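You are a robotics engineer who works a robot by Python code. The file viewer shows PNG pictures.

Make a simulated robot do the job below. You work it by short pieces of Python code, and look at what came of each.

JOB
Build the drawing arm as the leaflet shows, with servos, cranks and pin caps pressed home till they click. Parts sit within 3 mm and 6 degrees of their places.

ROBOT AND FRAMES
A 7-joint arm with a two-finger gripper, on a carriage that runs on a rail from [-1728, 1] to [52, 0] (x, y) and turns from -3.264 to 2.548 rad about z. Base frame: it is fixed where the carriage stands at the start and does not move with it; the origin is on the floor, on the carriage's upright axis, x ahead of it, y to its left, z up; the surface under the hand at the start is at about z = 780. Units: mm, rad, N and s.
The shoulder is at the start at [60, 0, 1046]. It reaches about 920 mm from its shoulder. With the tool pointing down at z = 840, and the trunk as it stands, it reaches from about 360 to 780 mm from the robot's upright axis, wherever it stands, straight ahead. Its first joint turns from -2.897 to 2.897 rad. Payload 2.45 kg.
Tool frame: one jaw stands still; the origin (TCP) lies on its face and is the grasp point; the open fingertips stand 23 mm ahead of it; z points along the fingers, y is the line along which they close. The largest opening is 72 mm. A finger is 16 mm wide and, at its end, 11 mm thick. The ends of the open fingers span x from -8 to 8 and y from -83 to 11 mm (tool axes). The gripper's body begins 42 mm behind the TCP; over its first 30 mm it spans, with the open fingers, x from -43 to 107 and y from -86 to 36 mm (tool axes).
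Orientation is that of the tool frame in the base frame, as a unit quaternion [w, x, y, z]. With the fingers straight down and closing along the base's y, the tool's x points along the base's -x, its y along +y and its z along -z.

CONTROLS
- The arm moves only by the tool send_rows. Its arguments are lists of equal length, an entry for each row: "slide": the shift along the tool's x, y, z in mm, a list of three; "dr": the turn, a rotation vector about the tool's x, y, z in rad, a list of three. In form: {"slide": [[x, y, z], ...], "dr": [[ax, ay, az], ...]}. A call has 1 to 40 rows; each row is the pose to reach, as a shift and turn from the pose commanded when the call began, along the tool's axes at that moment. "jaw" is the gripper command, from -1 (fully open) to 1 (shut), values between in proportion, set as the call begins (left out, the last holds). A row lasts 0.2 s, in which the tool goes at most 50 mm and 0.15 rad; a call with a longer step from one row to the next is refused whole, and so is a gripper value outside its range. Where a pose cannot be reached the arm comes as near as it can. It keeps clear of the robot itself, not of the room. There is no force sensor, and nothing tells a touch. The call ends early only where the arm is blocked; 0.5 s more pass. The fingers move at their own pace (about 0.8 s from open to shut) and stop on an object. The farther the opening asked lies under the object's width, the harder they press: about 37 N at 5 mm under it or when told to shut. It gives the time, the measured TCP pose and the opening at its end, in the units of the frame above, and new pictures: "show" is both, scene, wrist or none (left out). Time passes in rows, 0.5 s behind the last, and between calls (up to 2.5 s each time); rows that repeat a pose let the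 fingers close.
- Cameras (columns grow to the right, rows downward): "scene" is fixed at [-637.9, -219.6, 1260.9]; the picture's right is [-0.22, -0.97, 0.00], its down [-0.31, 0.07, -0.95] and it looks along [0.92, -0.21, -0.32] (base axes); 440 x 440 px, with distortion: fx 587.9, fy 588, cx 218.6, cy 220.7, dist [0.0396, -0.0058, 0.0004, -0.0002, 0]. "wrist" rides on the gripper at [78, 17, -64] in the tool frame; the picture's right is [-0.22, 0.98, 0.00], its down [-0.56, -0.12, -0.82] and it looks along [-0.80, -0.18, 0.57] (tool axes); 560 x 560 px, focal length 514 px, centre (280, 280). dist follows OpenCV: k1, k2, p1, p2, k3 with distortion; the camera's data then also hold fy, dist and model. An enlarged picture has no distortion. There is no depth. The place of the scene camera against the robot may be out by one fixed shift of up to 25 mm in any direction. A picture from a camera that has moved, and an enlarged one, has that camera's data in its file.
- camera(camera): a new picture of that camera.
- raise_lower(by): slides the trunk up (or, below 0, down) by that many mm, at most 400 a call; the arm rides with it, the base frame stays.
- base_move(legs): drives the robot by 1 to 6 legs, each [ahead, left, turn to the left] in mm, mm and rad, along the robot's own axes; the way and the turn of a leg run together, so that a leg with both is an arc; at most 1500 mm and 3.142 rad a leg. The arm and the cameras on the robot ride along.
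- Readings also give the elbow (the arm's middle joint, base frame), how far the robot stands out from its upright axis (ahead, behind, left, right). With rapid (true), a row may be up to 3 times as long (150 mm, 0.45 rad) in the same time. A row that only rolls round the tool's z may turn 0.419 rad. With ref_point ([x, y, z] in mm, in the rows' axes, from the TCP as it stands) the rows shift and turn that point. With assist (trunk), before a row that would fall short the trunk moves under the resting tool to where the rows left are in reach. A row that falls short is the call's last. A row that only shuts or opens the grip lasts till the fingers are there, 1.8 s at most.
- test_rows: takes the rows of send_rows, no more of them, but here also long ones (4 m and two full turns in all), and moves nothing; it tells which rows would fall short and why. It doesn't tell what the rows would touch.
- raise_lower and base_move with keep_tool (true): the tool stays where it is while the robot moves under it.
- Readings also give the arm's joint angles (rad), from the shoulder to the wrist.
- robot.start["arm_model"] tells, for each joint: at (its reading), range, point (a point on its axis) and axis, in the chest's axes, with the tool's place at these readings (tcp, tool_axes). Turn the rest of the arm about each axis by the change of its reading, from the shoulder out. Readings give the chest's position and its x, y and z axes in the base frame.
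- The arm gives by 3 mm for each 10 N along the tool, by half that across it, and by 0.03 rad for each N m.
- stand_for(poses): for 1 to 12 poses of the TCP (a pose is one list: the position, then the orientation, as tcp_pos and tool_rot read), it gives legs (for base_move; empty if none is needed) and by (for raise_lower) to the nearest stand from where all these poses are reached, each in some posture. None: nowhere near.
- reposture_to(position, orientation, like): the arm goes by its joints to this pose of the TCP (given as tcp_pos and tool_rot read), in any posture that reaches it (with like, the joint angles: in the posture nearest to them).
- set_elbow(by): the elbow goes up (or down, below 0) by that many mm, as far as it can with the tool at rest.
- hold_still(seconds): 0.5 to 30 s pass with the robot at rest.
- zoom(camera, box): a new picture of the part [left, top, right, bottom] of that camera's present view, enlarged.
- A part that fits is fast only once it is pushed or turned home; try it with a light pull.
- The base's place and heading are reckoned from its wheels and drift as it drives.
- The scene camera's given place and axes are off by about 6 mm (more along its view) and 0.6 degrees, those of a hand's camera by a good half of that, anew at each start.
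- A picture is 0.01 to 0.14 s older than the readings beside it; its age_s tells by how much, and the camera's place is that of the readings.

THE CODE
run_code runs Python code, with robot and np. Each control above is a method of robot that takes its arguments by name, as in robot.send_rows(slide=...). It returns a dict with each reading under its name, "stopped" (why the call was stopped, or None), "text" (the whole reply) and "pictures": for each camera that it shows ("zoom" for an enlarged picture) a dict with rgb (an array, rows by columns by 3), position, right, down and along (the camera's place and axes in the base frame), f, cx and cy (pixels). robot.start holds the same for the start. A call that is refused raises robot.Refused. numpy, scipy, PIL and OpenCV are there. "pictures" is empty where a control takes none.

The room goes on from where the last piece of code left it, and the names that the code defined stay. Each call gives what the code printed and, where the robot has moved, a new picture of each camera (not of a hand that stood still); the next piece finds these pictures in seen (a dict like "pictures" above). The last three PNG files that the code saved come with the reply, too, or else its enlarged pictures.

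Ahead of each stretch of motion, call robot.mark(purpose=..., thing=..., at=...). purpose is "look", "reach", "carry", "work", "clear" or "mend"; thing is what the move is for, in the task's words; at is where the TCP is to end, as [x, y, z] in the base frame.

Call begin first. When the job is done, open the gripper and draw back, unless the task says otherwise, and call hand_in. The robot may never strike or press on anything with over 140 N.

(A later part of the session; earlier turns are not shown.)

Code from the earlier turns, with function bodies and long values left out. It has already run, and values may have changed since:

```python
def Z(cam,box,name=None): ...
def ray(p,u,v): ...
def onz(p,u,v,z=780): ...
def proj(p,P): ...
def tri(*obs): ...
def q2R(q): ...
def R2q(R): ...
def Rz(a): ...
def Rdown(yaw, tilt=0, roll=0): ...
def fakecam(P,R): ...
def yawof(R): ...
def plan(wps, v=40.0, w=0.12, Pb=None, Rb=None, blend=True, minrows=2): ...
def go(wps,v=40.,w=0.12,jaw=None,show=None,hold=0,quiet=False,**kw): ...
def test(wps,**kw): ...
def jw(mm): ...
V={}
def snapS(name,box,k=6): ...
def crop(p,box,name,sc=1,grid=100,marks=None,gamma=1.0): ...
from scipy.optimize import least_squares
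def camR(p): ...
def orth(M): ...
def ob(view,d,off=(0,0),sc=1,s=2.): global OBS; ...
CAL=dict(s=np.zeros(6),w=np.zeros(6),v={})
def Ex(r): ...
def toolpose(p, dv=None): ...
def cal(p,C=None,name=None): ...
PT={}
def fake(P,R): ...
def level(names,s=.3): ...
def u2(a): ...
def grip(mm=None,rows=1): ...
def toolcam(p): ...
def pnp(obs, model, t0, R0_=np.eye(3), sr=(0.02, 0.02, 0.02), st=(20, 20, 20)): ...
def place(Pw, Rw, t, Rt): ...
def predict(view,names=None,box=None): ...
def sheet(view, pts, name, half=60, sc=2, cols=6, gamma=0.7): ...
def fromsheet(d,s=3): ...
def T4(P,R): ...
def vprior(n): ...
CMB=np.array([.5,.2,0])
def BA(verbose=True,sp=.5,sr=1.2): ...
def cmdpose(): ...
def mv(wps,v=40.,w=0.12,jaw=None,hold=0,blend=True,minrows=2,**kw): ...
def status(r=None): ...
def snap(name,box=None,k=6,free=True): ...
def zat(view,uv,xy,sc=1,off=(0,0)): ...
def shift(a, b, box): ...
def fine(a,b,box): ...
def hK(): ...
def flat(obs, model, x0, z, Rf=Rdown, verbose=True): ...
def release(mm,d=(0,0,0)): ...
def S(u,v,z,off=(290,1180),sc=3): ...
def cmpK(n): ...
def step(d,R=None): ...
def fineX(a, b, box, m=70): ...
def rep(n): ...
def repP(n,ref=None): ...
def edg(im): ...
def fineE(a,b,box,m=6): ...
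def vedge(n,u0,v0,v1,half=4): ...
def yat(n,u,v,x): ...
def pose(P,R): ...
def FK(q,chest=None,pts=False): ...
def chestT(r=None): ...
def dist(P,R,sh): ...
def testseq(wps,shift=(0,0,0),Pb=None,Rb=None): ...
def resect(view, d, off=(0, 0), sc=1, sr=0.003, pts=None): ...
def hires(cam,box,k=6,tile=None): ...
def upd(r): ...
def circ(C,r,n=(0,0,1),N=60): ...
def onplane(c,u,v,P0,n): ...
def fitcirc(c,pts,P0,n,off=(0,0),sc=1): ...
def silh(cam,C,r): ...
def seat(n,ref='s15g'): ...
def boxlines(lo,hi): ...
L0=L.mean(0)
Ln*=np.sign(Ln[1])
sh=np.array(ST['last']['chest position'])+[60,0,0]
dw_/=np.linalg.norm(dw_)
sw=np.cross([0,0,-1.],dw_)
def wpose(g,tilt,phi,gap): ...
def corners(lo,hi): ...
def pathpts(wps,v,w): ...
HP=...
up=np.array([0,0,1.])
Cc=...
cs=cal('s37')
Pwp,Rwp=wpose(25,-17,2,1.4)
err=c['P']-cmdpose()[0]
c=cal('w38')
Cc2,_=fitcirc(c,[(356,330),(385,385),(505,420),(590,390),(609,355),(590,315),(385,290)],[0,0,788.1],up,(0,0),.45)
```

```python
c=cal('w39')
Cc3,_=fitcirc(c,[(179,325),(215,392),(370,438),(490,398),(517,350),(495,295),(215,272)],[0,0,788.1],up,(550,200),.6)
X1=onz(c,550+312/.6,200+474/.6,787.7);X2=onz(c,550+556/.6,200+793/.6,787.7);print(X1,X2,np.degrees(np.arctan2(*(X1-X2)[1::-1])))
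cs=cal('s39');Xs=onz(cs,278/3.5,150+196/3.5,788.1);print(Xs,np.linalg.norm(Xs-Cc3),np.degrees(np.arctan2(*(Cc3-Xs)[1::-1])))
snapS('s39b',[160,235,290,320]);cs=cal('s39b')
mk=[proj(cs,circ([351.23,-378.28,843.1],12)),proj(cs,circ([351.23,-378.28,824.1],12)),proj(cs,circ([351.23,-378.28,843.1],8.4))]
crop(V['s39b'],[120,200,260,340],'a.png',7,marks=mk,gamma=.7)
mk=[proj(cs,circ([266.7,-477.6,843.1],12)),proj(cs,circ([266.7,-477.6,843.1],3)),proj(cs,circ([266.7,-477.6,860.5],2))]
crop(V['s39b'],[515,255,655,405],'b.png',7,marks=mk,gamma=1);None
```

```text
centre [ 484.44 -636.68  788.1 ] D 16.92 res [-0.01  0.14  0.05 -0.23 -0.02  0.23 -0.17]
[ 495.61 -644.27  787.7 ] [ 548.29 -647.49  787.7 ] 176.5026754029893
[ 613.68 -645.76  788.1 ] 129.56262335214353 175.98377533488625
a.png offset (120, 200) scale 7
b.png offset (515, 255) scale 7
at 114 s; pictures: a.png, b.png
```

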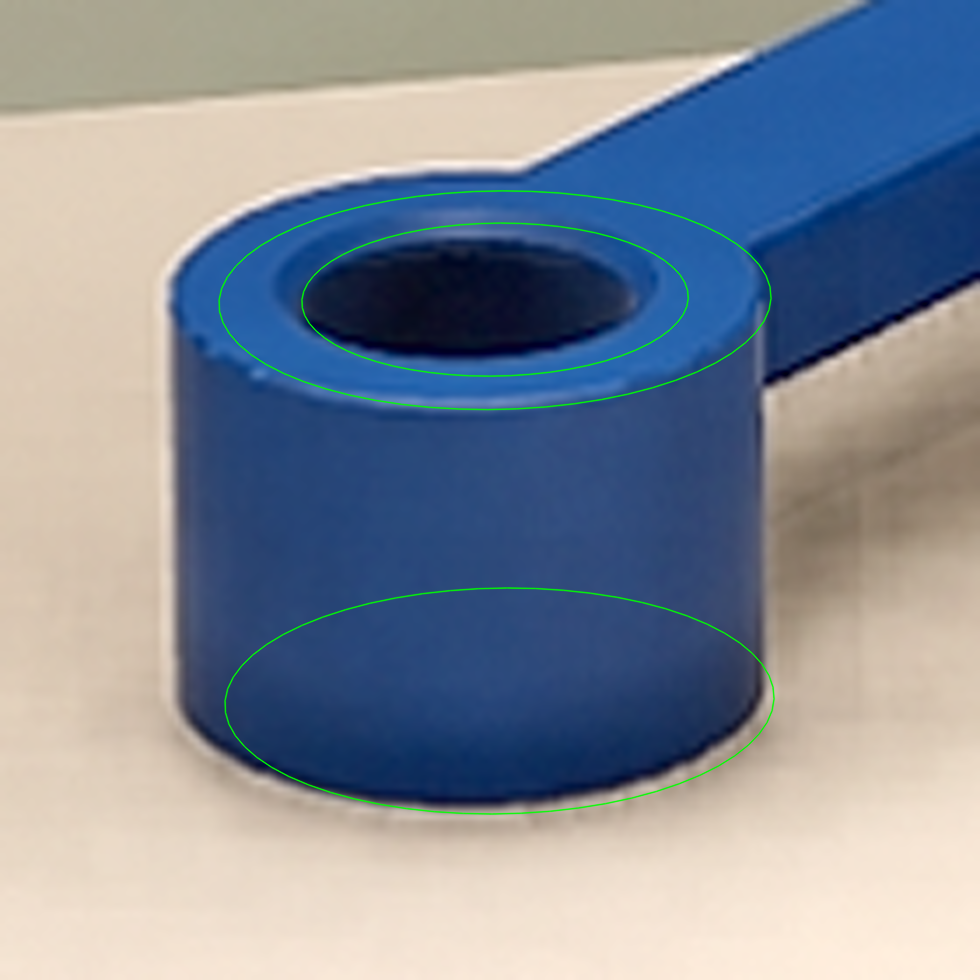

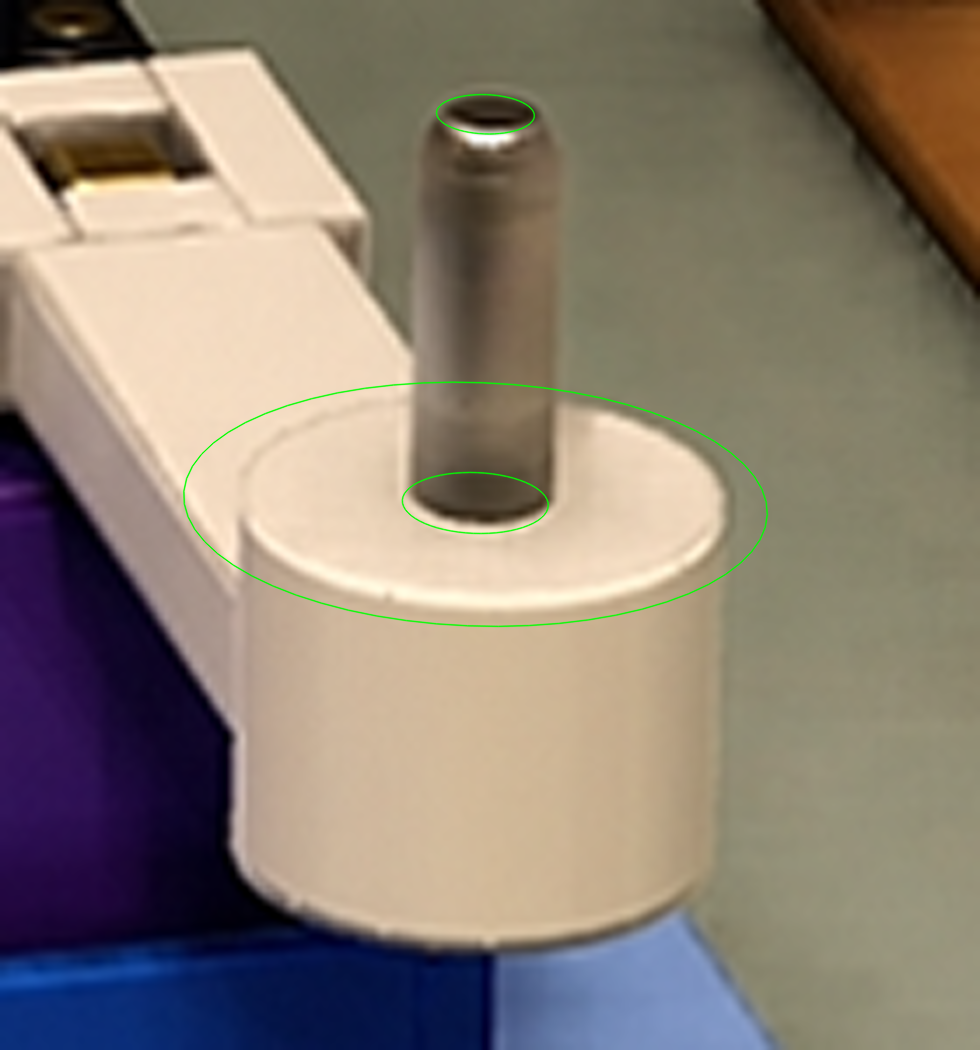

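```python
c=cal('w39')
RLw=c['R'].T@Rz(176.1);tLw=c['R'].T@(Cc3-c['P']);print(tLw,RLw)
BP=np.array([436.45,-476.7,0]);WP=np.array([266.7,-477.9,0])
m=(BP+WP)/2;u=(BP-WP)/np.linalg.norm(BP-WP);CJ=m+np.cross(up,u)*np.sqrt(130**2-(np.linalg.norm(BP-WP)/2)**2);yW=np.degrees(np.arctan2(*(CJ-WP)[1::-1]));print(CJ,yW)
def wl(ringpos,az): return place(ringpos,Rz(az),tLw,RLw)
Pwq,Rwq=wl(CJ+[0,0,851.1],yW)
Pb,Rb=cmdpose()
wps=[(Pb+[-4,5,22],Rb),wl([445,-545,868],148),wl([385,-435,882],88),wl(CJ+[0,0,851.1+25],yW)]
for P,R in pathpts(wps,26,.12):
    S=P+R@(tLw+RLw@[-130,0,-8]);Rg=P+R@(tLw+RLw@[0,0,-8])
    print(P,'yaw %.0f'%yawof(R),'leaf %.0f'%((HP@R.T+P-L0)@Ln).min(),'small',S,'leaf %.0f'%((S-L0)@Ln-12),'ring',Rg,'reach %.0f'%dist(P,R,sh))
test(wps,Pb=Pb,Rb=Rb,v=26,w=.12)
```

```text
[21.18 -7.03 12.99] [[ 0.96  0.01 -0.29]
 [ 0.   -1.   -0.04]
 [-0.29  0.04 -0.96]]
[ 350.88 -378.83    0.  ] 49.64435145798057
[ 502.02 -630.5   811.53] yaw 177 leaf 9 small [ 614.81 -645.95  785.43] leaf 18 ring [ 485.12 -637.04  785.18] reach 711
[ 499.12 -626.71  826.88] yaw 177 leaf 20 small [ 611.91 -642.16  800.78] leaf 29 ring [ 482.22 -633.25  800.52] reach 705
[ 491.96 -612.88  846.82] yaw 170 leaf 45 small [ 602.12 -641.53  820.64] leaf 39 ring [ 474.38 -617.41  820.48] reach 684
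[ 482.64 -590.58  864.98] yaw 163 leaf 73 small [ 588.38 -632.7   838.75] leaf 56 ring [ 464.61 -592.93  838.66] reach 655
[ 472.54 -566.41  878.95] yaw 156 leaf 101 small [ 572.21 -621.35  852.69] leaf 73 ring [ 454.33 -566.54  852.66] reach 626
[ 463.04 -546.96  886.31] yaw 149 leaf 122 small [ 555.1  -613.86  860.03] leaf 84 ring [ 444.93 -544.86  860.03] reach 601
[ 454.36 -532.74  889.42] yaw 142 leaf 138 small [ 537.42 -610.54  863.14] leaf 88 ring [ 436.65 -528.41  863.14] reach 583
[ 445.83 -519.86  892.14] yaw 135 leaf 152 small [ 518.6  -607.36  865.86] leaf 93 ring [ 428.8  -513.36  865.86] reach 567
[ 437.42 -508.06  894.48] yaw 127 leaf 166 small [ 498.78 -603.9   868.19] leaf 97 ring [ 421.32 -499.5   868.19] reach 553
[ 429.08 -497.08  896.42] yaw 120 leaf 179 small [ 478.08 -599.79  870.14] leaf 102 ring [ 414.17 -486.59  870.14] reach 540
[ 420.78 -486.65  897.97] yaw 113 leaf 193 small [ 456.67 -594.65  871.69] leaf 107 ring [ 407.28 -474.4   871.69] reach 528
[ 412.49 -476.53  899.12] yaw 106 leaf 206 small [ 434.7  -588.14  872.84] leaf 114 ring [ 400.61 -462.69  872.84] reach 518
[ 404.16 -466.44  899.88] yaw 99 leaf 219 small [ 412.37 -579.95  873.6 ] leaf 122 ring [ 394.09 -451.24  873.6 ] reach 508
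[ 395.76 -456.13  900.25] yaw 92 leaf 232 small [ 389.83 -569.78  873.97] leaf 131 ring [ 387.66 -439.8   873.97] reach 499
[ 387.28 -445.49  900.21] yaw 85 leaf 240 small [ 367.3  -557.52  873.93] leaf 142 ring [ 381.27 -428.28  873.93] reach 491
[ 378.76 -434.96  899.76] yaw 78 leaf 248 small [ 345.05 -543.65  873.48] leaf 154 ring [ 374.93 -417.13  873.48] reach 482
[ 370.22 -424.61  898.91] yaw 70 leaf 256 small [ 323.29 -528.28  872.63] leaf 167 ring [ 368.62 -406.44  872.63] reach 475
[ 361.65 -414.42  897.65] yaw 63 leaf 264 small [ 302.23 -511.47  871.37] leaf 181 ring [ 362.32 -396.2   871.37] reach 467
[ 353.07 -404.38  895.99] yaw 56 leaf 272 small [ 282.06 -493.32  869.71] leaf 196 ring [ 355.99 -386.38  869.71] reach 461
[ 347.91 -398.43  894.81] yaw 52 leaf 277 small [ 270.47 -481.82  868.53] leaf 205 ring [ 352.16 -380.7   868.53] reach 457
[ 346.18 -396.45  894.38] yaw 51 leaf 278 small [ 266.7 -477.9  868.1] leaf 209 ring [ 350.88 -378.83  868.1 ] reach 455
21 every row is in reach
at 114 s; pictures: scene, wrist
```

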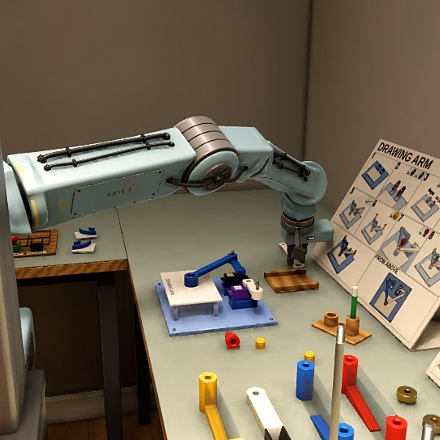

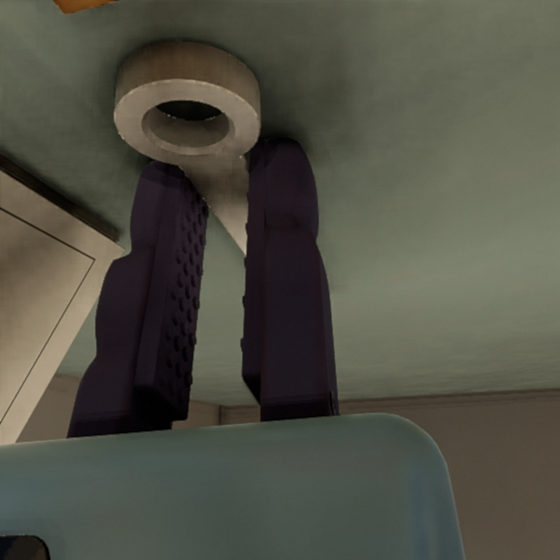

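```python
ct=toolcam('w39')
for rp,az in [(CJ+[0,0,878],yW),(CJ+[4,-6,879],56),(CJ+[8,-12,880],60),(CJ+[10,-16,880],63),(CJ+[12,-19,881],66),(CJ+[0,0,880],66),(CJ+[0,0,880],69)]:
    P,R=wl(rp,az);print(rp,az,[(proj(ct,R.T@(X-P))/6).round() for X in (WP+[0,0,860.9],WP+[0,0,843],CJ+[1.5,1.5,843],PT['Pl1'],PT['Kl1'],PT['Kl4'])])
print(proj(ct,tLw+RLw@[-130,0,0])/6)
```

```text
[ 350.88 -378.83  878.  ] 49.64435145798057 [array([300., 269.]), array([298., 231.]), array([191., -26.]), array([356.,  99.]), array([534., -28.]), array([482.,   9.])]
[ 354.88 -384.83  879.  ] 56 [array([250., 269.]), array([250., 231.]), array([155., -35.]), array([312., 104.]), array([484.,  -5.]), array([435.,  26.])]
[ 358.88 -390.83  880.  ] 60 [array([213., 266.]), array([213., 228.]), array([118., -49.]), array([278., 102.]), array([446.,   3.]), array([399.,  30.])]
[ 360.88 -394.83  880.  ] 63 [array([187., 265.]), array([188., 226.]), array([ 94., -62.]), array([256., 101.]), array([424.,   7.]), array([378.,  33.])]
[ 362.88 -397.83  881.  ] 66 [array([162., 261.]), array([164., 222.]), array([ 75., -76.]), array([235.,  97.]), array([404.,  10.]), array([358.,  33.])]
[ 350.88 -378.83  880.  ] 66 [array([214., 269.]), array([215., 231.]), array([194., -34.]), array([297., 114.]), array([470.,  35.]), array([423.,  56.])]
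[ 350.88 -378.83  880.  ] 69 [array([199., 268.]), array([199., 230.]), array([194., -34.]), array([286., 116.]), array([459.,  45.]), array([412.,  64.])]
[301.48 307.44]
at 114 s; pictures: none, as the robot has not moved
```

```python
wps=[(Pb+[-4,5,22],Rb),wl([445,-545,868],148),wl([390,-442,883],92),wl(CJ+[7,-10.5,881],59)]
robot.mark(purpose='carry',thing='white link',at=[float(x) for x in Pwq])
r=mv(wps,v=24,w=.11,hold=1)
snap('w40',[0,0,560,440]);snapS('s40',[160,215,290,320])
crop(V['w40'],[0,0,3360,2640],'a.png',.35,gamma=.8);crop(V['s40'],[0,0,780,630],'b.png',1.5,gamma=.8);None
```

```text
23 rows t 119.1 cmd [ 356.11 -407.48  899.28] meas [ 355.82 -407.14  898.88] err [-0.29  0.34 -0.4 ] roterr [-0.8 -2.2 -0.6] yaw 59.81 w 12.6 q [0.62, 0.7, -0.4, 2.01, -0.2, 0.46, 1.14] 
a.png offset (0, 0) scale 0.35
b.png offset (0, 0) scale 1.5
at 119 s; pictures: scene, wrist, a.png, b.png
```

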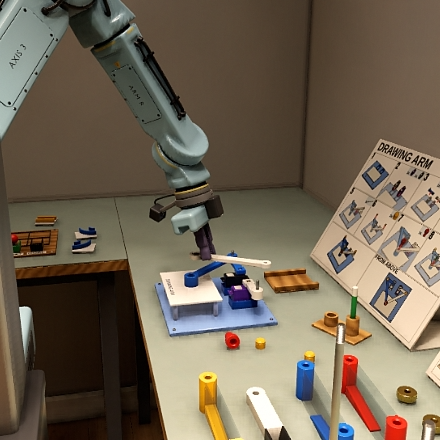

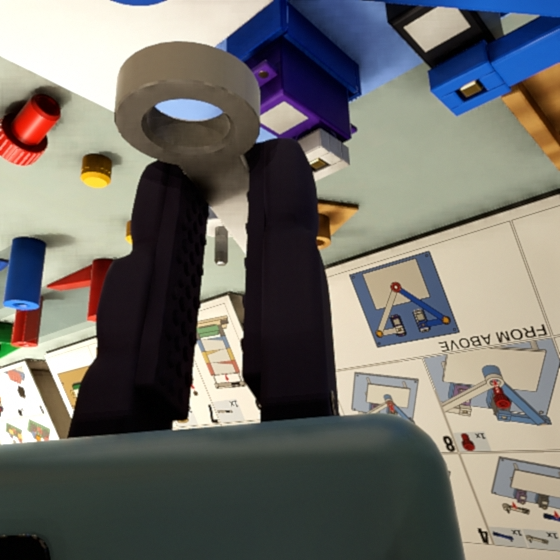

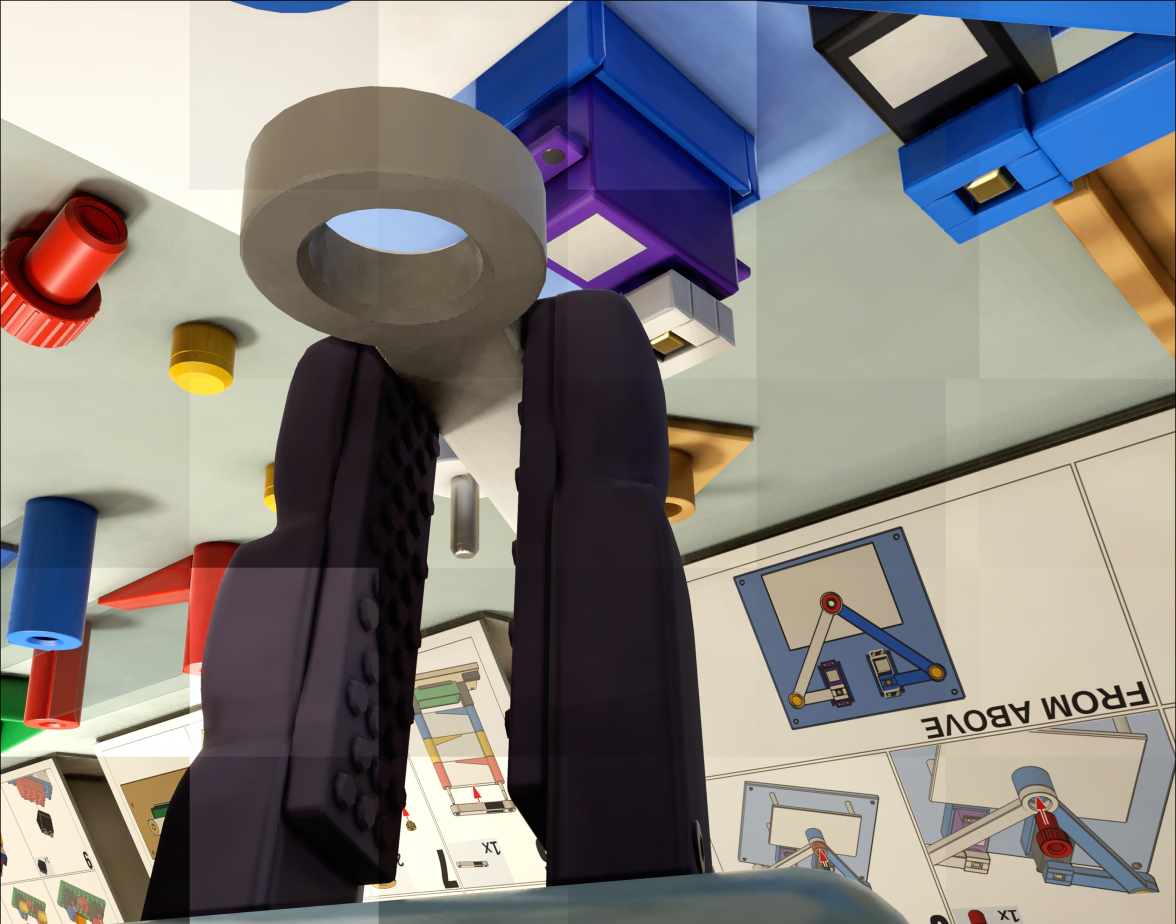

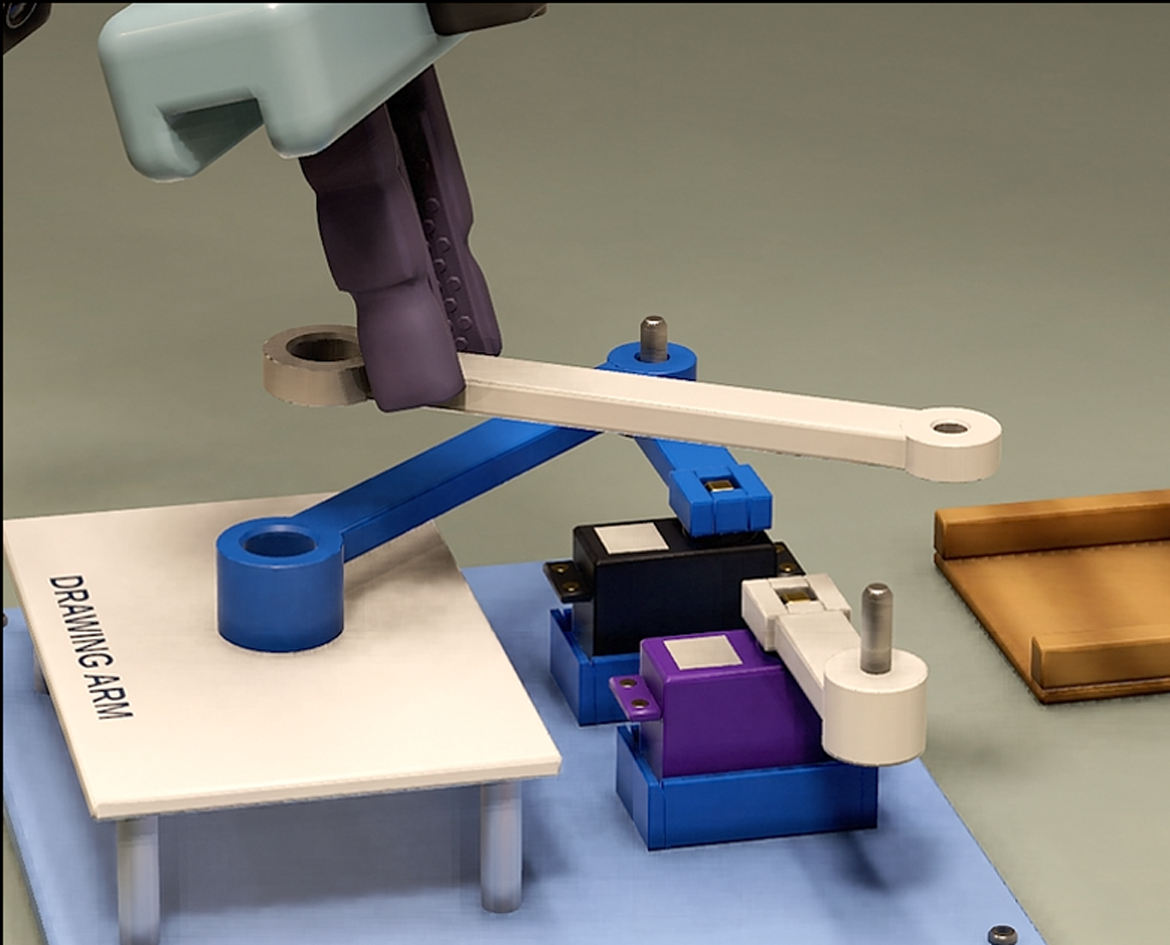

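```python
PT['Wpin']=WP+[0,0,860.9]
pts=predict('w40',['Kl1','Kl2','Kl3','Kl4','Pl1','Pl2','Pl3','Pl4','Pd1','Kshaft','Wpin','cap1','PtFL','PtFR','PbFL'])
sheet('w40',pts,'a.png',half=60,sc=2,cols=5,gamma=1)
crop(V['w40'],[650,200,1650,1700],'b.png',.8,gamma=.9)
crop(V['s40'],[560,240,700,520],'c.png',4,gamma=1.2);None
```

```text
{'Kl2': (120, 120), 'Kl3': (360, 120), 'Kl4': (600, 120), 'Pl1': (840, 120), 'Pl2': (1080, 120), 'Pl3': (120, 360), 'Pl4': (360, 360), 'Pd1': (600, 360), 'Kshaft': (840, 360), 'Wpin': (1080, 360), 'cap1': (120, 600), 'PtFL': (360, 600), 'PtFR': (600, 600)}
b.png offset (650, 200) scale 0.8
c.png offset (560, 240) scale 4
at 119 s; pictures: a.png, b.png, c.png
```

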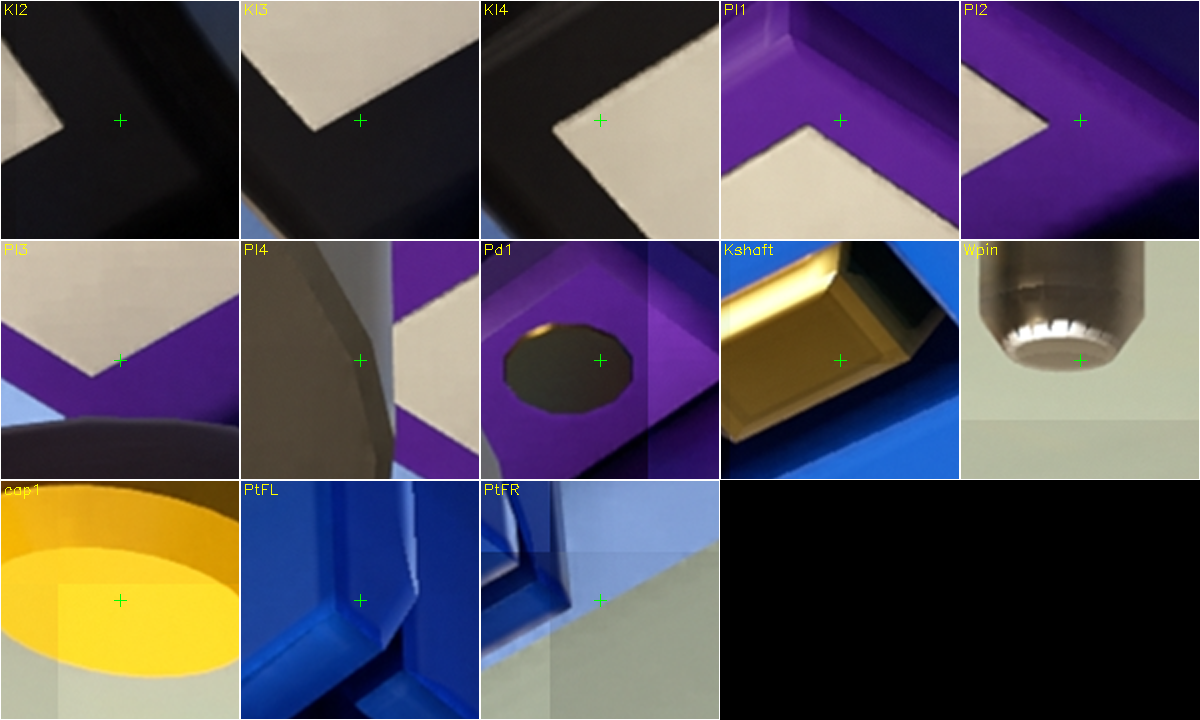

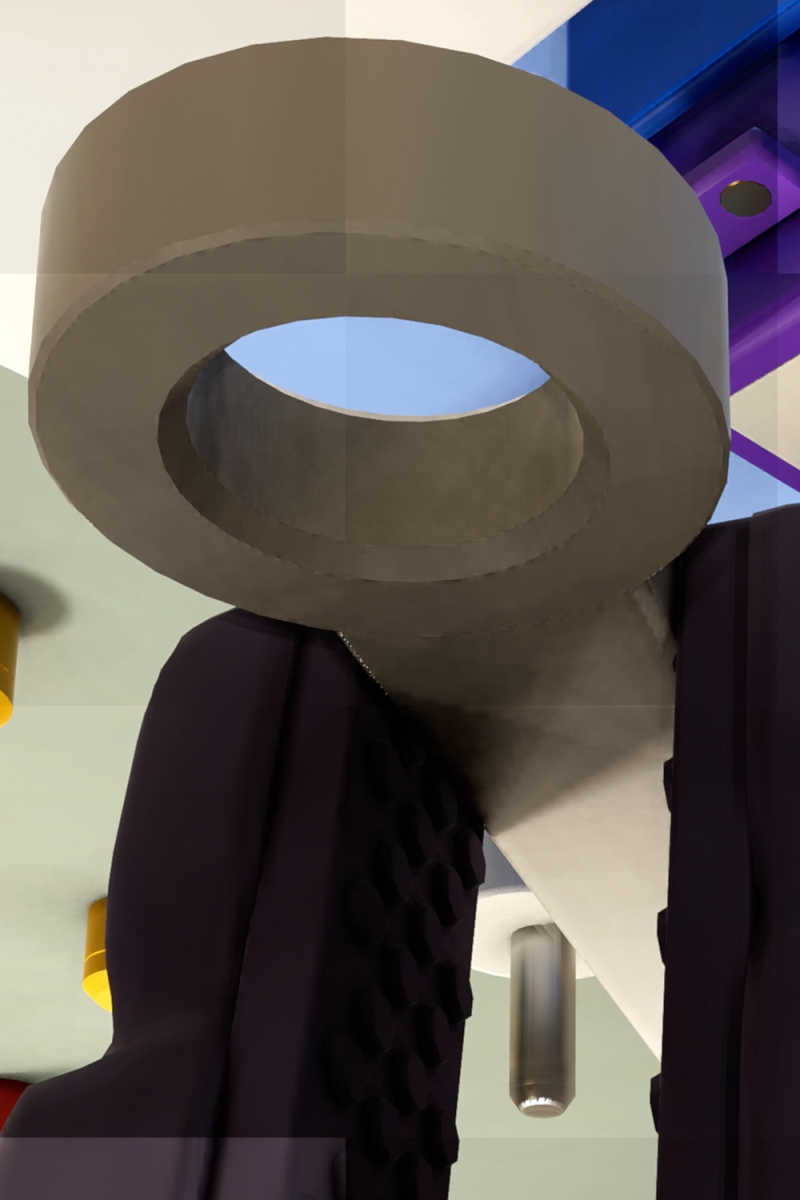

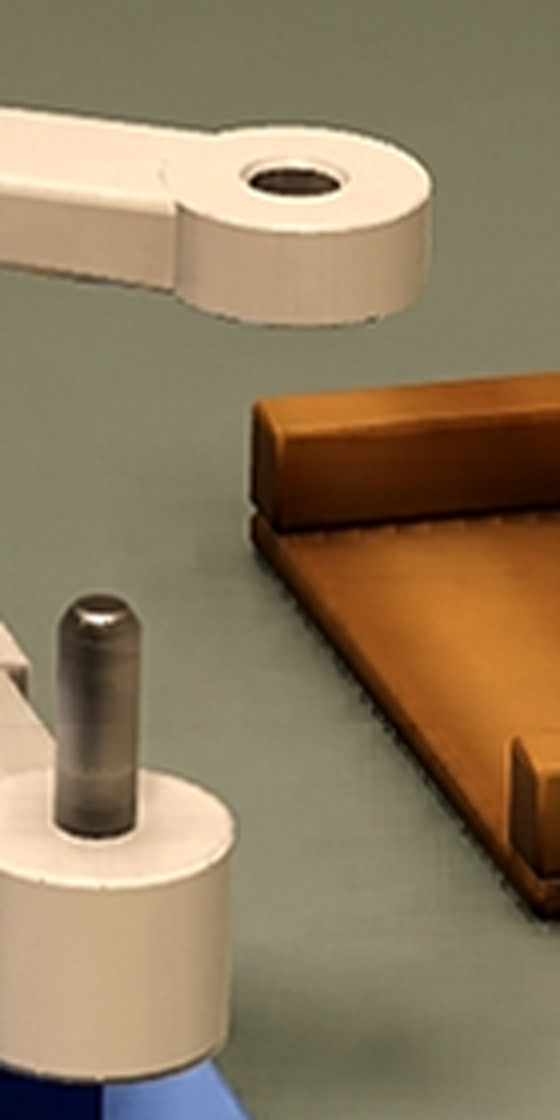

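```python
fromsheet({'Kl2':(64,127),'Kl3':(314,131),'Kl4':(552,129),'Pl1':(808,125),'Pl2':(1050,125),'Pl3':(92,377),'Pd1':(568,369),'Wpin':(1062,355),'cap1':(118,612)})
ob('s40',{'Wpin':(100,603)},(560,240),4,.7)
BA(False)
c=cal('w40');cs=cal('s40');print(c['P'],V['w40']['cmd'][:3,3]+CMB,CAL['v']['w40']-vprior('w40'),PT['Wpin'],PT['cap1'])
def d2poly(uv,poly):
    a=poly[:-1];b=poly[1:];d=b-a;t=np.clip(((uv-a)*d).sum(1)/(d*d).sum(1),0,1);q=a+t[:,None]*d;k=np.argmin(((uv-q)**2).sum(1))
    return np.cross(d[k],uv-q[k])/np.linalg.norm(d[k])
def fitpose(items,t0,R0,sr=.05,st=10,verbose=True):
    # items: (cam, model polyline or point, [pixels], sigma)
    def res(x):
        R=R0@Ex(x[3:]);o=[]
        for cam,M,px,s in items:
            M=np.array(M,float);uv=proj(cam,M@R.T+x[:3])
            if M.ndim==1:o+=list((uv-np.array(px))/s)
            else:o+=[d2poly(np.array(p,float),uv)/s for p in px]
        return np.concatenate([o,x[3:]/sr,(x[:3]-t0)/st])
    s=least_squares(res,np.concatenate([t0,[0,0,0]]),loss='soft_l1',f_scale=2,x_scale=[1,1,1,.01,.01,.01])
    sd=np.sqrt(np.diag(np.linalg.inv(s.jac.T@s.jac)))
    if verbose:print('t',s.x[:3],'rot deg',np.degrees(s.x[3:]),'sd',sd[:3],np.degrees(sd[3:]),'\nres/s',s.fun[:-6].round(1))
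    return s.x[:3],R0@Ex(s.x[3:])
def px(pts,off=(0,0),sc=1): return np.array(pts,float)/sc+off
o=(650,200)
WL=[(circ([0,0,0],8.4),px([(159,430),(180,495),(270,560),(400,581),(520,565),(590,513),(609,460),(590,405),(185,375)],o,.8),2),
    (circ([0,0,-.45],12.95),px([(29,400),(75,300),(180,243),(345,219),(500,246),(650,315),(715,390)],o,.8),3),
    (circ([0,0,-7.55],12.95),px([(85,125),(185,62),(335,37),(490,62),(640,135),(712,222)],o,.8),3),
    (np.array([[-11,6.8,-.4],[-120,6.8,-.4]])*[1,1,1],px([(342,633),(484,826),(570,942),(660,1061)],o,.8),2)]
t0=c['P']+c['R']@tLw;R0_=c['R']@RLw
for sgn in (1,-1):
    print(sgn,(proj(c,np.array([[-11,6.8*sgn,-.4],[-60,6.8*sgn,-.4]])@R0_.T+t0)-o)*.8)
```

```text
cost 82.8 n 442 scene [11.34 16.75  9.02 14.53  1.53 -3.23] wrist [0.22 4.44 0.46 3.8  8.21 3.74] sd [0.18 0.16 0.23 0.83 0.9  0.89]
  big w0 papNR [0.56 1.56]
[ 356.85 -407.41  899.27] [ 356.11 -407.48  899.28] [ 0.93 -0.16  0.25 -0.62  0.49  0.9 ] [ 266.75 -477.85  860.62] [ 182.91 -459.39  794.36]
1 [[ 330.29  624.3 ]
 [ 636.91 1032.92]]
-1 [[ 636.5   582.34]
 [ 854.22 1010.51]]
at 119 s; pictures: none, as the robot has not moved
```

```python
SC=[(cs,[-130,0,0],px((295,178),(560,240),4),.5),(cs,circ([0,0,-.45],12.95),px([(263,355),(280,337),(320,325)],sc=1.5),1),(cs,circ([0,0,-7.55],12.95),px([(264,385),(280,398),(320,405)],sc=1.5),1)]
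tw,Rw=fitpose([(c,)+i for i in WL]+SC,t0,R0_)
print('ring',tw,'small',tw+Rw@[-130,0,0],'az',yawof(Rw),'normal',Rw[:,2])
tw2,Rw2=fitpose([(c,)+i for i in WL],t0,R0_);print('wrist only small',tw2+Rw2@[-130,0,0],Rw2[:,2])
print('prior',t0,t0+R0_@[-130,0,0],R0_[:,2])
mk=[proj(cs,circ([-130,0,z],r_)@Rw.T+tw) for z,r_ in((0,4),(-.4,10),(-7.6,10))]
crop(V['s40'],[560,250,700,340],'c.png',7,gamma=1.2,marks=mk);None
```

```text
t [ 359.71 -388.5   881.8 ] rot deg [ 0.19 -0.18  0.1 ] sd [0.09 0.07 0.09] [0.32 0.08 0.08] 
res/s [-1.3  0.4  2.4 -0.8  0.1 -2.6 -1.3  1.4 -1.2 -0.5 -0.3 -1.2 -1.1 -2.9 -1.3 -0.7  1.8  2.2  1.7  0.   0.8  0.6 -2.8 -0.6  0.4  0.6  0.3  0.4  0.5
 -2.   1.  -0.7 -0.3 -0.4]
ring [ 359.71 -388.5   881.8 ] small [ 292.84 -499.98  881.11] az 59.041063951439696 normal [-0. -0.  1.]
t [ 359.8  -388.43  881.87] rot deg [ 0.21 -0.69 -0.23] sd [0.17 0.12 0.16] [0.33 0.27 0.2 ] 
res/s [-1.6  0.3  2.9  0.2  1.  -2.3 -1.5  1.3 -0.8 -0.8  0.  -0.4 -0.2 -2.2 -1.1 -0.9  1.4  2.2  1.8  0.1  0.6  0.4 -2.9 -0.7  0.4  0.5]
wrist only small [ 292.29 -499.51  880.04] [-0.01 -0.01  1.  ]
prior [ 358.7  -389.26  881.  ] [ 291.63 -500.62  880.72] [-0. -0.  1.]
c.png offset (560, 250) scale 7
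at 119 s; pictures: c.png
```

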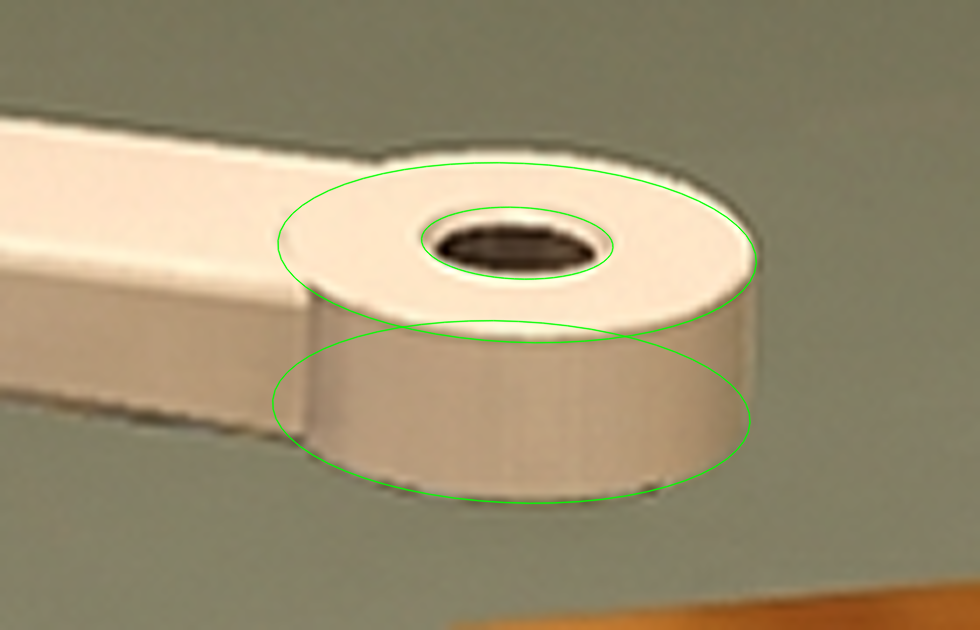

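```python
RLw=c['R'].T@Rw;tLw=c['R'].T@(tw-c['P']);print(tLw)
WP=np.array([266.75,-477.85,0])
Pb,Rb=cmdpose();eP=c['P']-Pb;eR=c['R']@Rb.T
dW=Rz(yW)@[1,0,0]
def wlc(small,az,lift=0):
    P,R=wl(np.array(small)+Rz(az)@[130,0,0],az);return P-eP,eR.T@R
wps=[wlc(WP+[6,-5,876],52),wlc(WP+[0,0,871.6],yW)]
r=mv(wps,v=6,w=.05,hold=2)
snap('w41',[0,0,560,440]);snapS('s41',[160,215,290,320])
pts=predict('w41',['Kl1','Kl2','Kl3','Kl4','Pl1','Pl2','Pl3','Pl4','Pd1','Pd2','Kshaft','cap1','cap2'])
sheet('w41',pts,'a.png',half=60,sc=2,cols=5,gamma=1)
crop(V['w41'],[0,0,3360,2640],'b.png',.35,gamma=.8)
crop(V['s41'],[520,270,660,480],'c.png',5,gamma=1.2);None
```

```text
[22.06 -6.58 11.87]
8 rows t 120.8 cmd [ 344.33 -396.96  889.18] meas [ 345.19 -395.85  888.57] err [ 0.87  1.12 -0.61] roterr [-0.3  3.4 -3.6] yaw 50.31 w 12.6 q [0.58, 0.72, -0.46, 2.04, -0.15, 0.48, 1.25] 
{'Kl3': (120, 120), 'Kl4': (360, 120), 'Pl1': (600, 120), 'Pl2': (840, 120), 'Pl3': (1080, 120), 'Pl4': (120, 360), 'Pd1': (360, 360), 'Pd2': (600, 360), 'cap1': (840, 360), 'cap2': (1080, 360)}
b.png offset (0, 0) scale 0.35
c.png offset (520, 270) scale 5
at 121 s; pictures: scene, wrist, a.png, b.png, c.png
```

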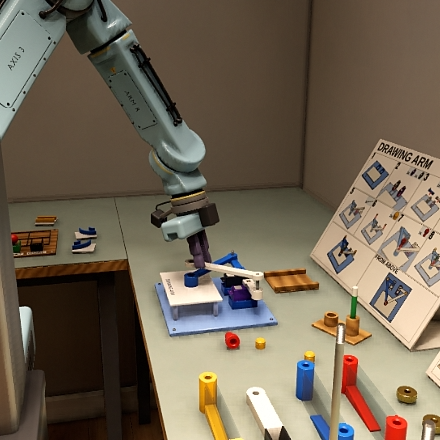

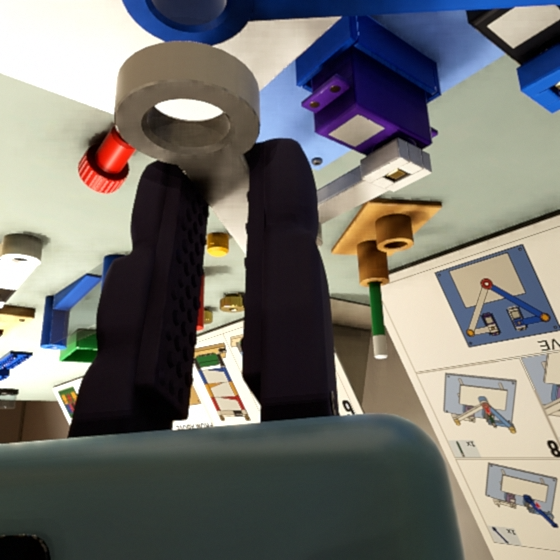

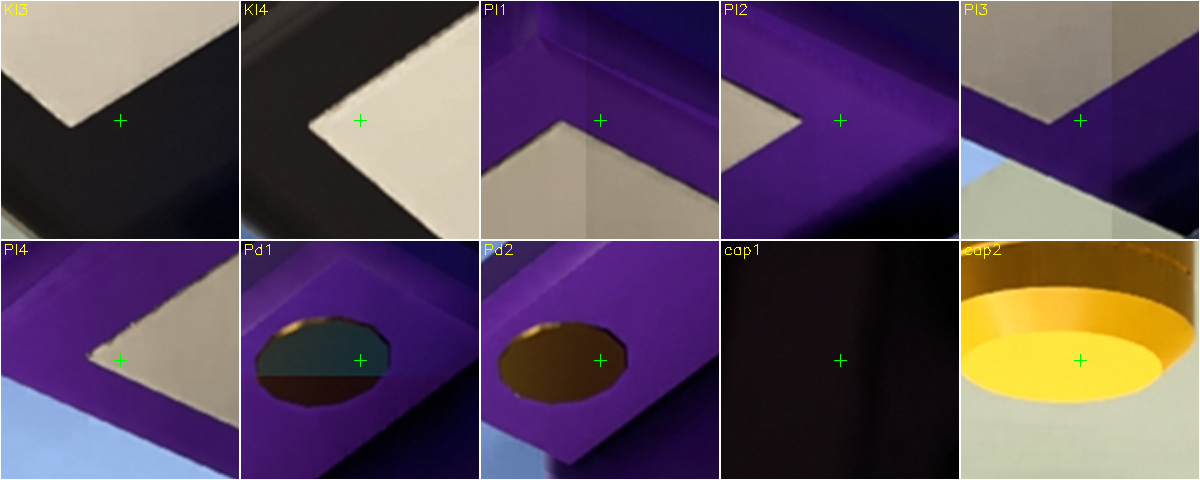

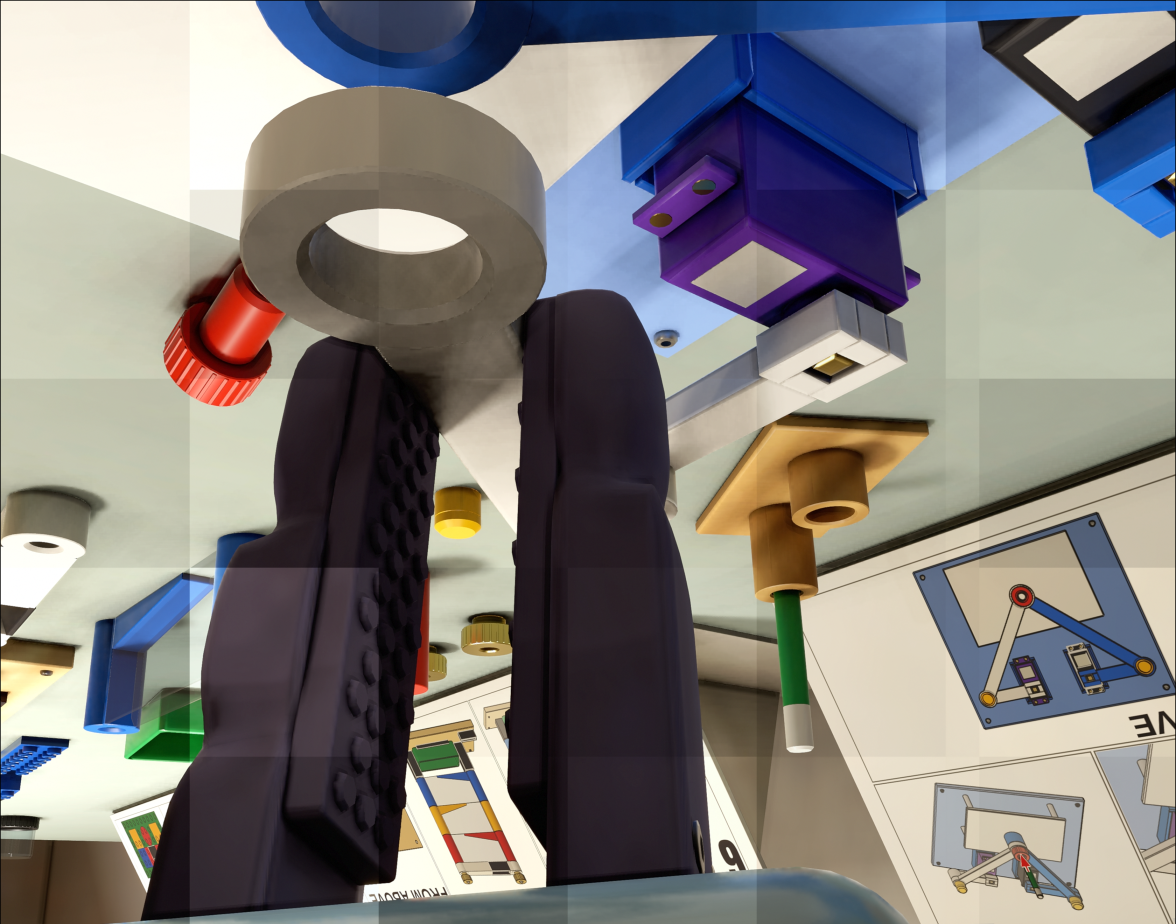

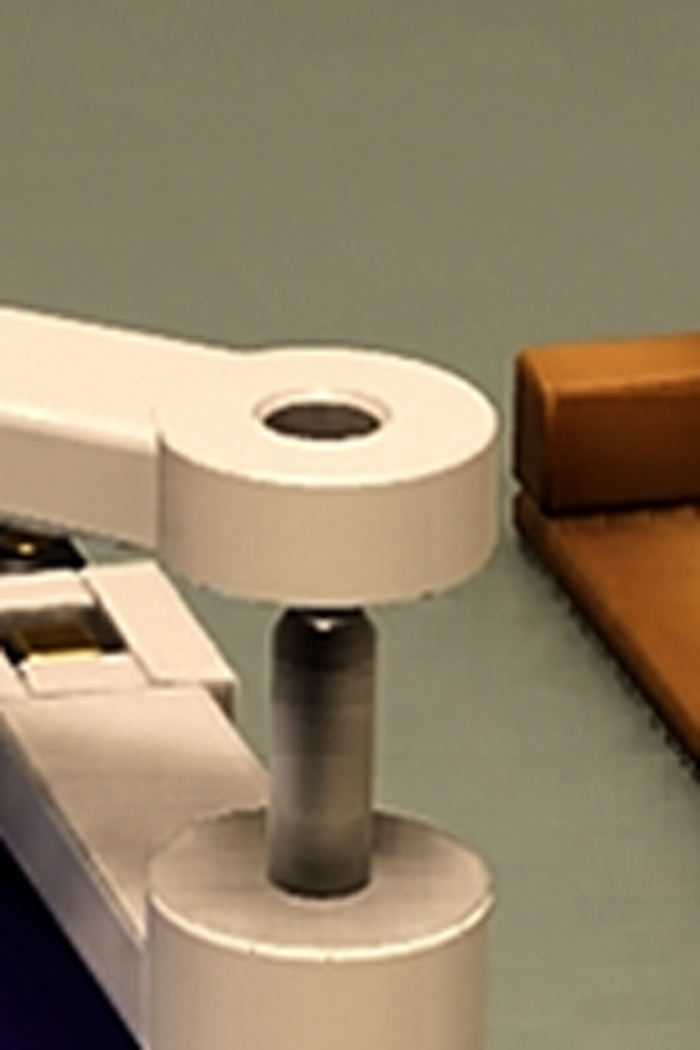

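```python
fromsheet({'Kl3':(70,127),'Kl4':(308,126),'Pl1':(561,121),'Pl2':(802,121),'Pl3':(1048,124),'Pl4':(88,357),'Pd1':(323,362),'Pd2':(563,363),'cap2':(1062,367)})
BA(False)
c=cal('w41');cs=cal('s41');print(c['P'],V['w41']['cmd'][:3,3]+CMB,CAL['v']['w41']-vprior('w41'),PT['Wpin'],PT['cap2'])
t0=c['P']+c['R']@tLw;R0_=c['R']@RLw;S=t0+R0_@[-130,0,0];print('ring',t0,'small',S,R0_[:,2]*1e3,'scene pred',(proj(cs,S)-[520,270])*5)
tw,Rw=fitpose([(c,)+i for i in WL]+[(cs,[-130,0,0],px((323,415),(520,270),5),.4)],t0,R0_)
print('ring',tw,'small',tw+Rw@[-130,0,0],'az',yawof(Rw),'normal',Rw[:,2]*1e3)
print((proj(cs,np.array([WP+[0,0,z] for z in(843,860.6,871.6)]))-[520,270])*5)
crop(V['w41'],[650,0,1650,400],'b.png',1.1,gamma=.8);None
```

```text
cost 85.2 n 460 scene [11.17 16.77  9.09 14.51  1.49 -3.21] wrist [0.26 4.47 0.41 3.89 8.22 3.81] sd [0.17 0.16 0.22 0.81 0.89 0.86]
  big w0 papNR [0.57 1.55]
[ 345.59 -396.73  888.95] [ 344.33 -396.96  889.18] [ 0.68 -0.51  0.17 -0.43  0.24 -0.14] [ 266.68 -477.81  860.63] [ 126.71 -521.63  794.4 ]
ring [ 351.38 -378.66  871.32] small [ 266.98 -477.53  872.  ] [  6.42   1.48 999.98] scene pred [323.78 418.7 ]
t [ 351.46 -378.63  871.37] rot deg [-0.02  0.03  0.03] sd [0.11 0.06 0.1 ] [0.32 0.08 0.07] 
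res/s [-1.4  0.4  2.3 -0.9 -0.  -2.7 -1.3  1.4 -1.2 -0.6 -0.4 -1.3 -1.2 -2.9 -1.3 -0.8  1.8  2.1  1.6 -0.   0.8  0.6 -2.8 -0.6  0.4  0.6  0.2  0.4]
ring [ 351.46 -378.63  871.37] small [ 267.11 -477.54  872.12] az 49.541350245972744 normal [  6.53   2.05 999.98]
[[318.23 883.86]
 [325.52 603.21]
 [330.12 426.27]]
b.png offset (650, 0) scale 1.1
at 121 s; pictures: b.png
```

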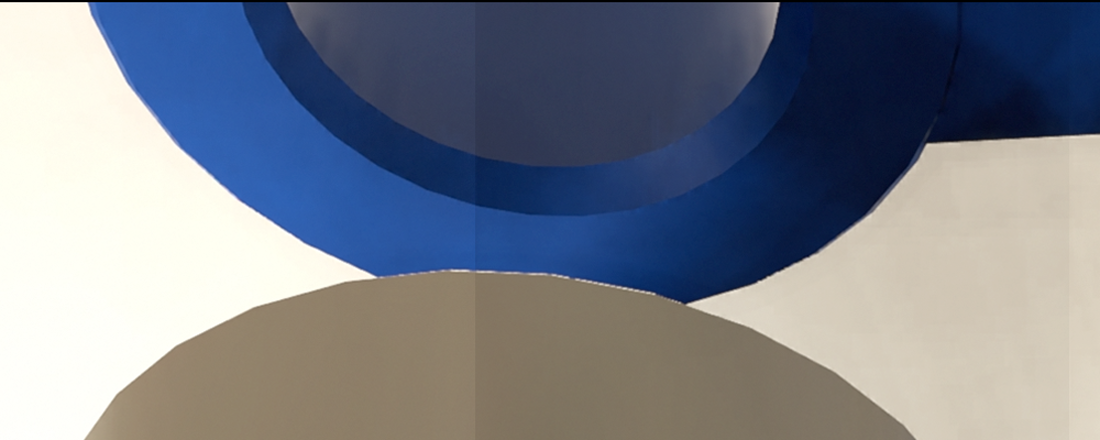

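```python
for z in (843.1,843.6):
    Bc,_=fitcirc(c,[(245,4),(262,57),(325,125),(430,188),(560,215),(690,192),(770,125),(808,40)],[0,0,z],up,(650,0),1.1)
    fitcirc(c,[(89,4),(128,85),(240,200),(305,243),(755,285),(870,213),(926,145)],[0,0,z-.45],up,(650,0),1.1)
Pb,Rb=cmdpose()
r=mv([(Pb+[-.35,-.25,-2],Rb),(Pb+[-.35,-.25,-9.5],Rb)],v=3,hold=2)
snap('w42',[0,0,560,440],free=False);snapS('s42',[160,215,290,320]);snapS('s42g',[205,235,278,308]);seat('s42g')
pts=predict('w42',['Kl3','Kl4','Pl1','Pl2','Pl3','Pl4','Pd1','Pd2','cap2'])
sheet('w42',pts,'a.png',half=60,sc=2,cols=5,gamma=1)
crop(V['s42'],[520,270,660,480],'c.png',5,gamma=1.2);None
```

```text
centre [ 352.2  -377.28  843.1 ] D 16.64 res [-0.05  0.13 -0.05 -0.07 -0.01  0.11 -0.05 -0.01]
centre [ 352.05 -377.38  842.65] D 25.93 res [-0.01  0.05 -0.04 -0.01  0.04 -0.02 -0.01]
centre [ 352.63 -377.06  843.6 ] D 16.54 res [-0.05  0.13 -0.05 -0.07 -0.01  0.11 -0.05 -0.01]
centre [ 352.48 -377.16  843.15] D 25.77 res [-0.01  0.05 -0.04 -0.01  0.04 -0.02 -0.01]
8 rows t 122.5 cmd [ 343.98 -397.21  879.68] meas [ 344.61 -395.98  878.52] err [ 0.63  1.24 -1.16] roterr [-1.5  2.5 -2. ] yaw 50.37 w 12.6 q [0.58, 0.74, -0.45, 2.04, -0.13, 0.45, 1.25] 
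K {'dots': [-0.19, 0.45, 0.41], 'tab': [-0.08, 0.19, 0.66], 'label': [-15.83, 12.09, 0.26], 'sock': [0.05, -0.04, 0.99]}
P {'dots': [0.1, 0.09, 0.89], 'tab': [0.03, 0.06, 0.93], 'label': [0.09, 0.0, 0.99], 'corner': [0.02, 0.12, 0.98], 'sock': [0.04, 0.01, 0.98]}
{'Kl3': (120, 120), 'Kl4': (360, 120), 'Pl1': (600, 120), 'Pl2': (840, 120), 'Pl3': (1080, 120), 'Pl4': (120, 360), 'Pd1': (360, 360), 'Pd2': (600, 360), 'cap2': (840, 360)}
c.png offset (520, 270) scale 5
at 123 s; pictures: scene, wrist, a.png, c.png
```

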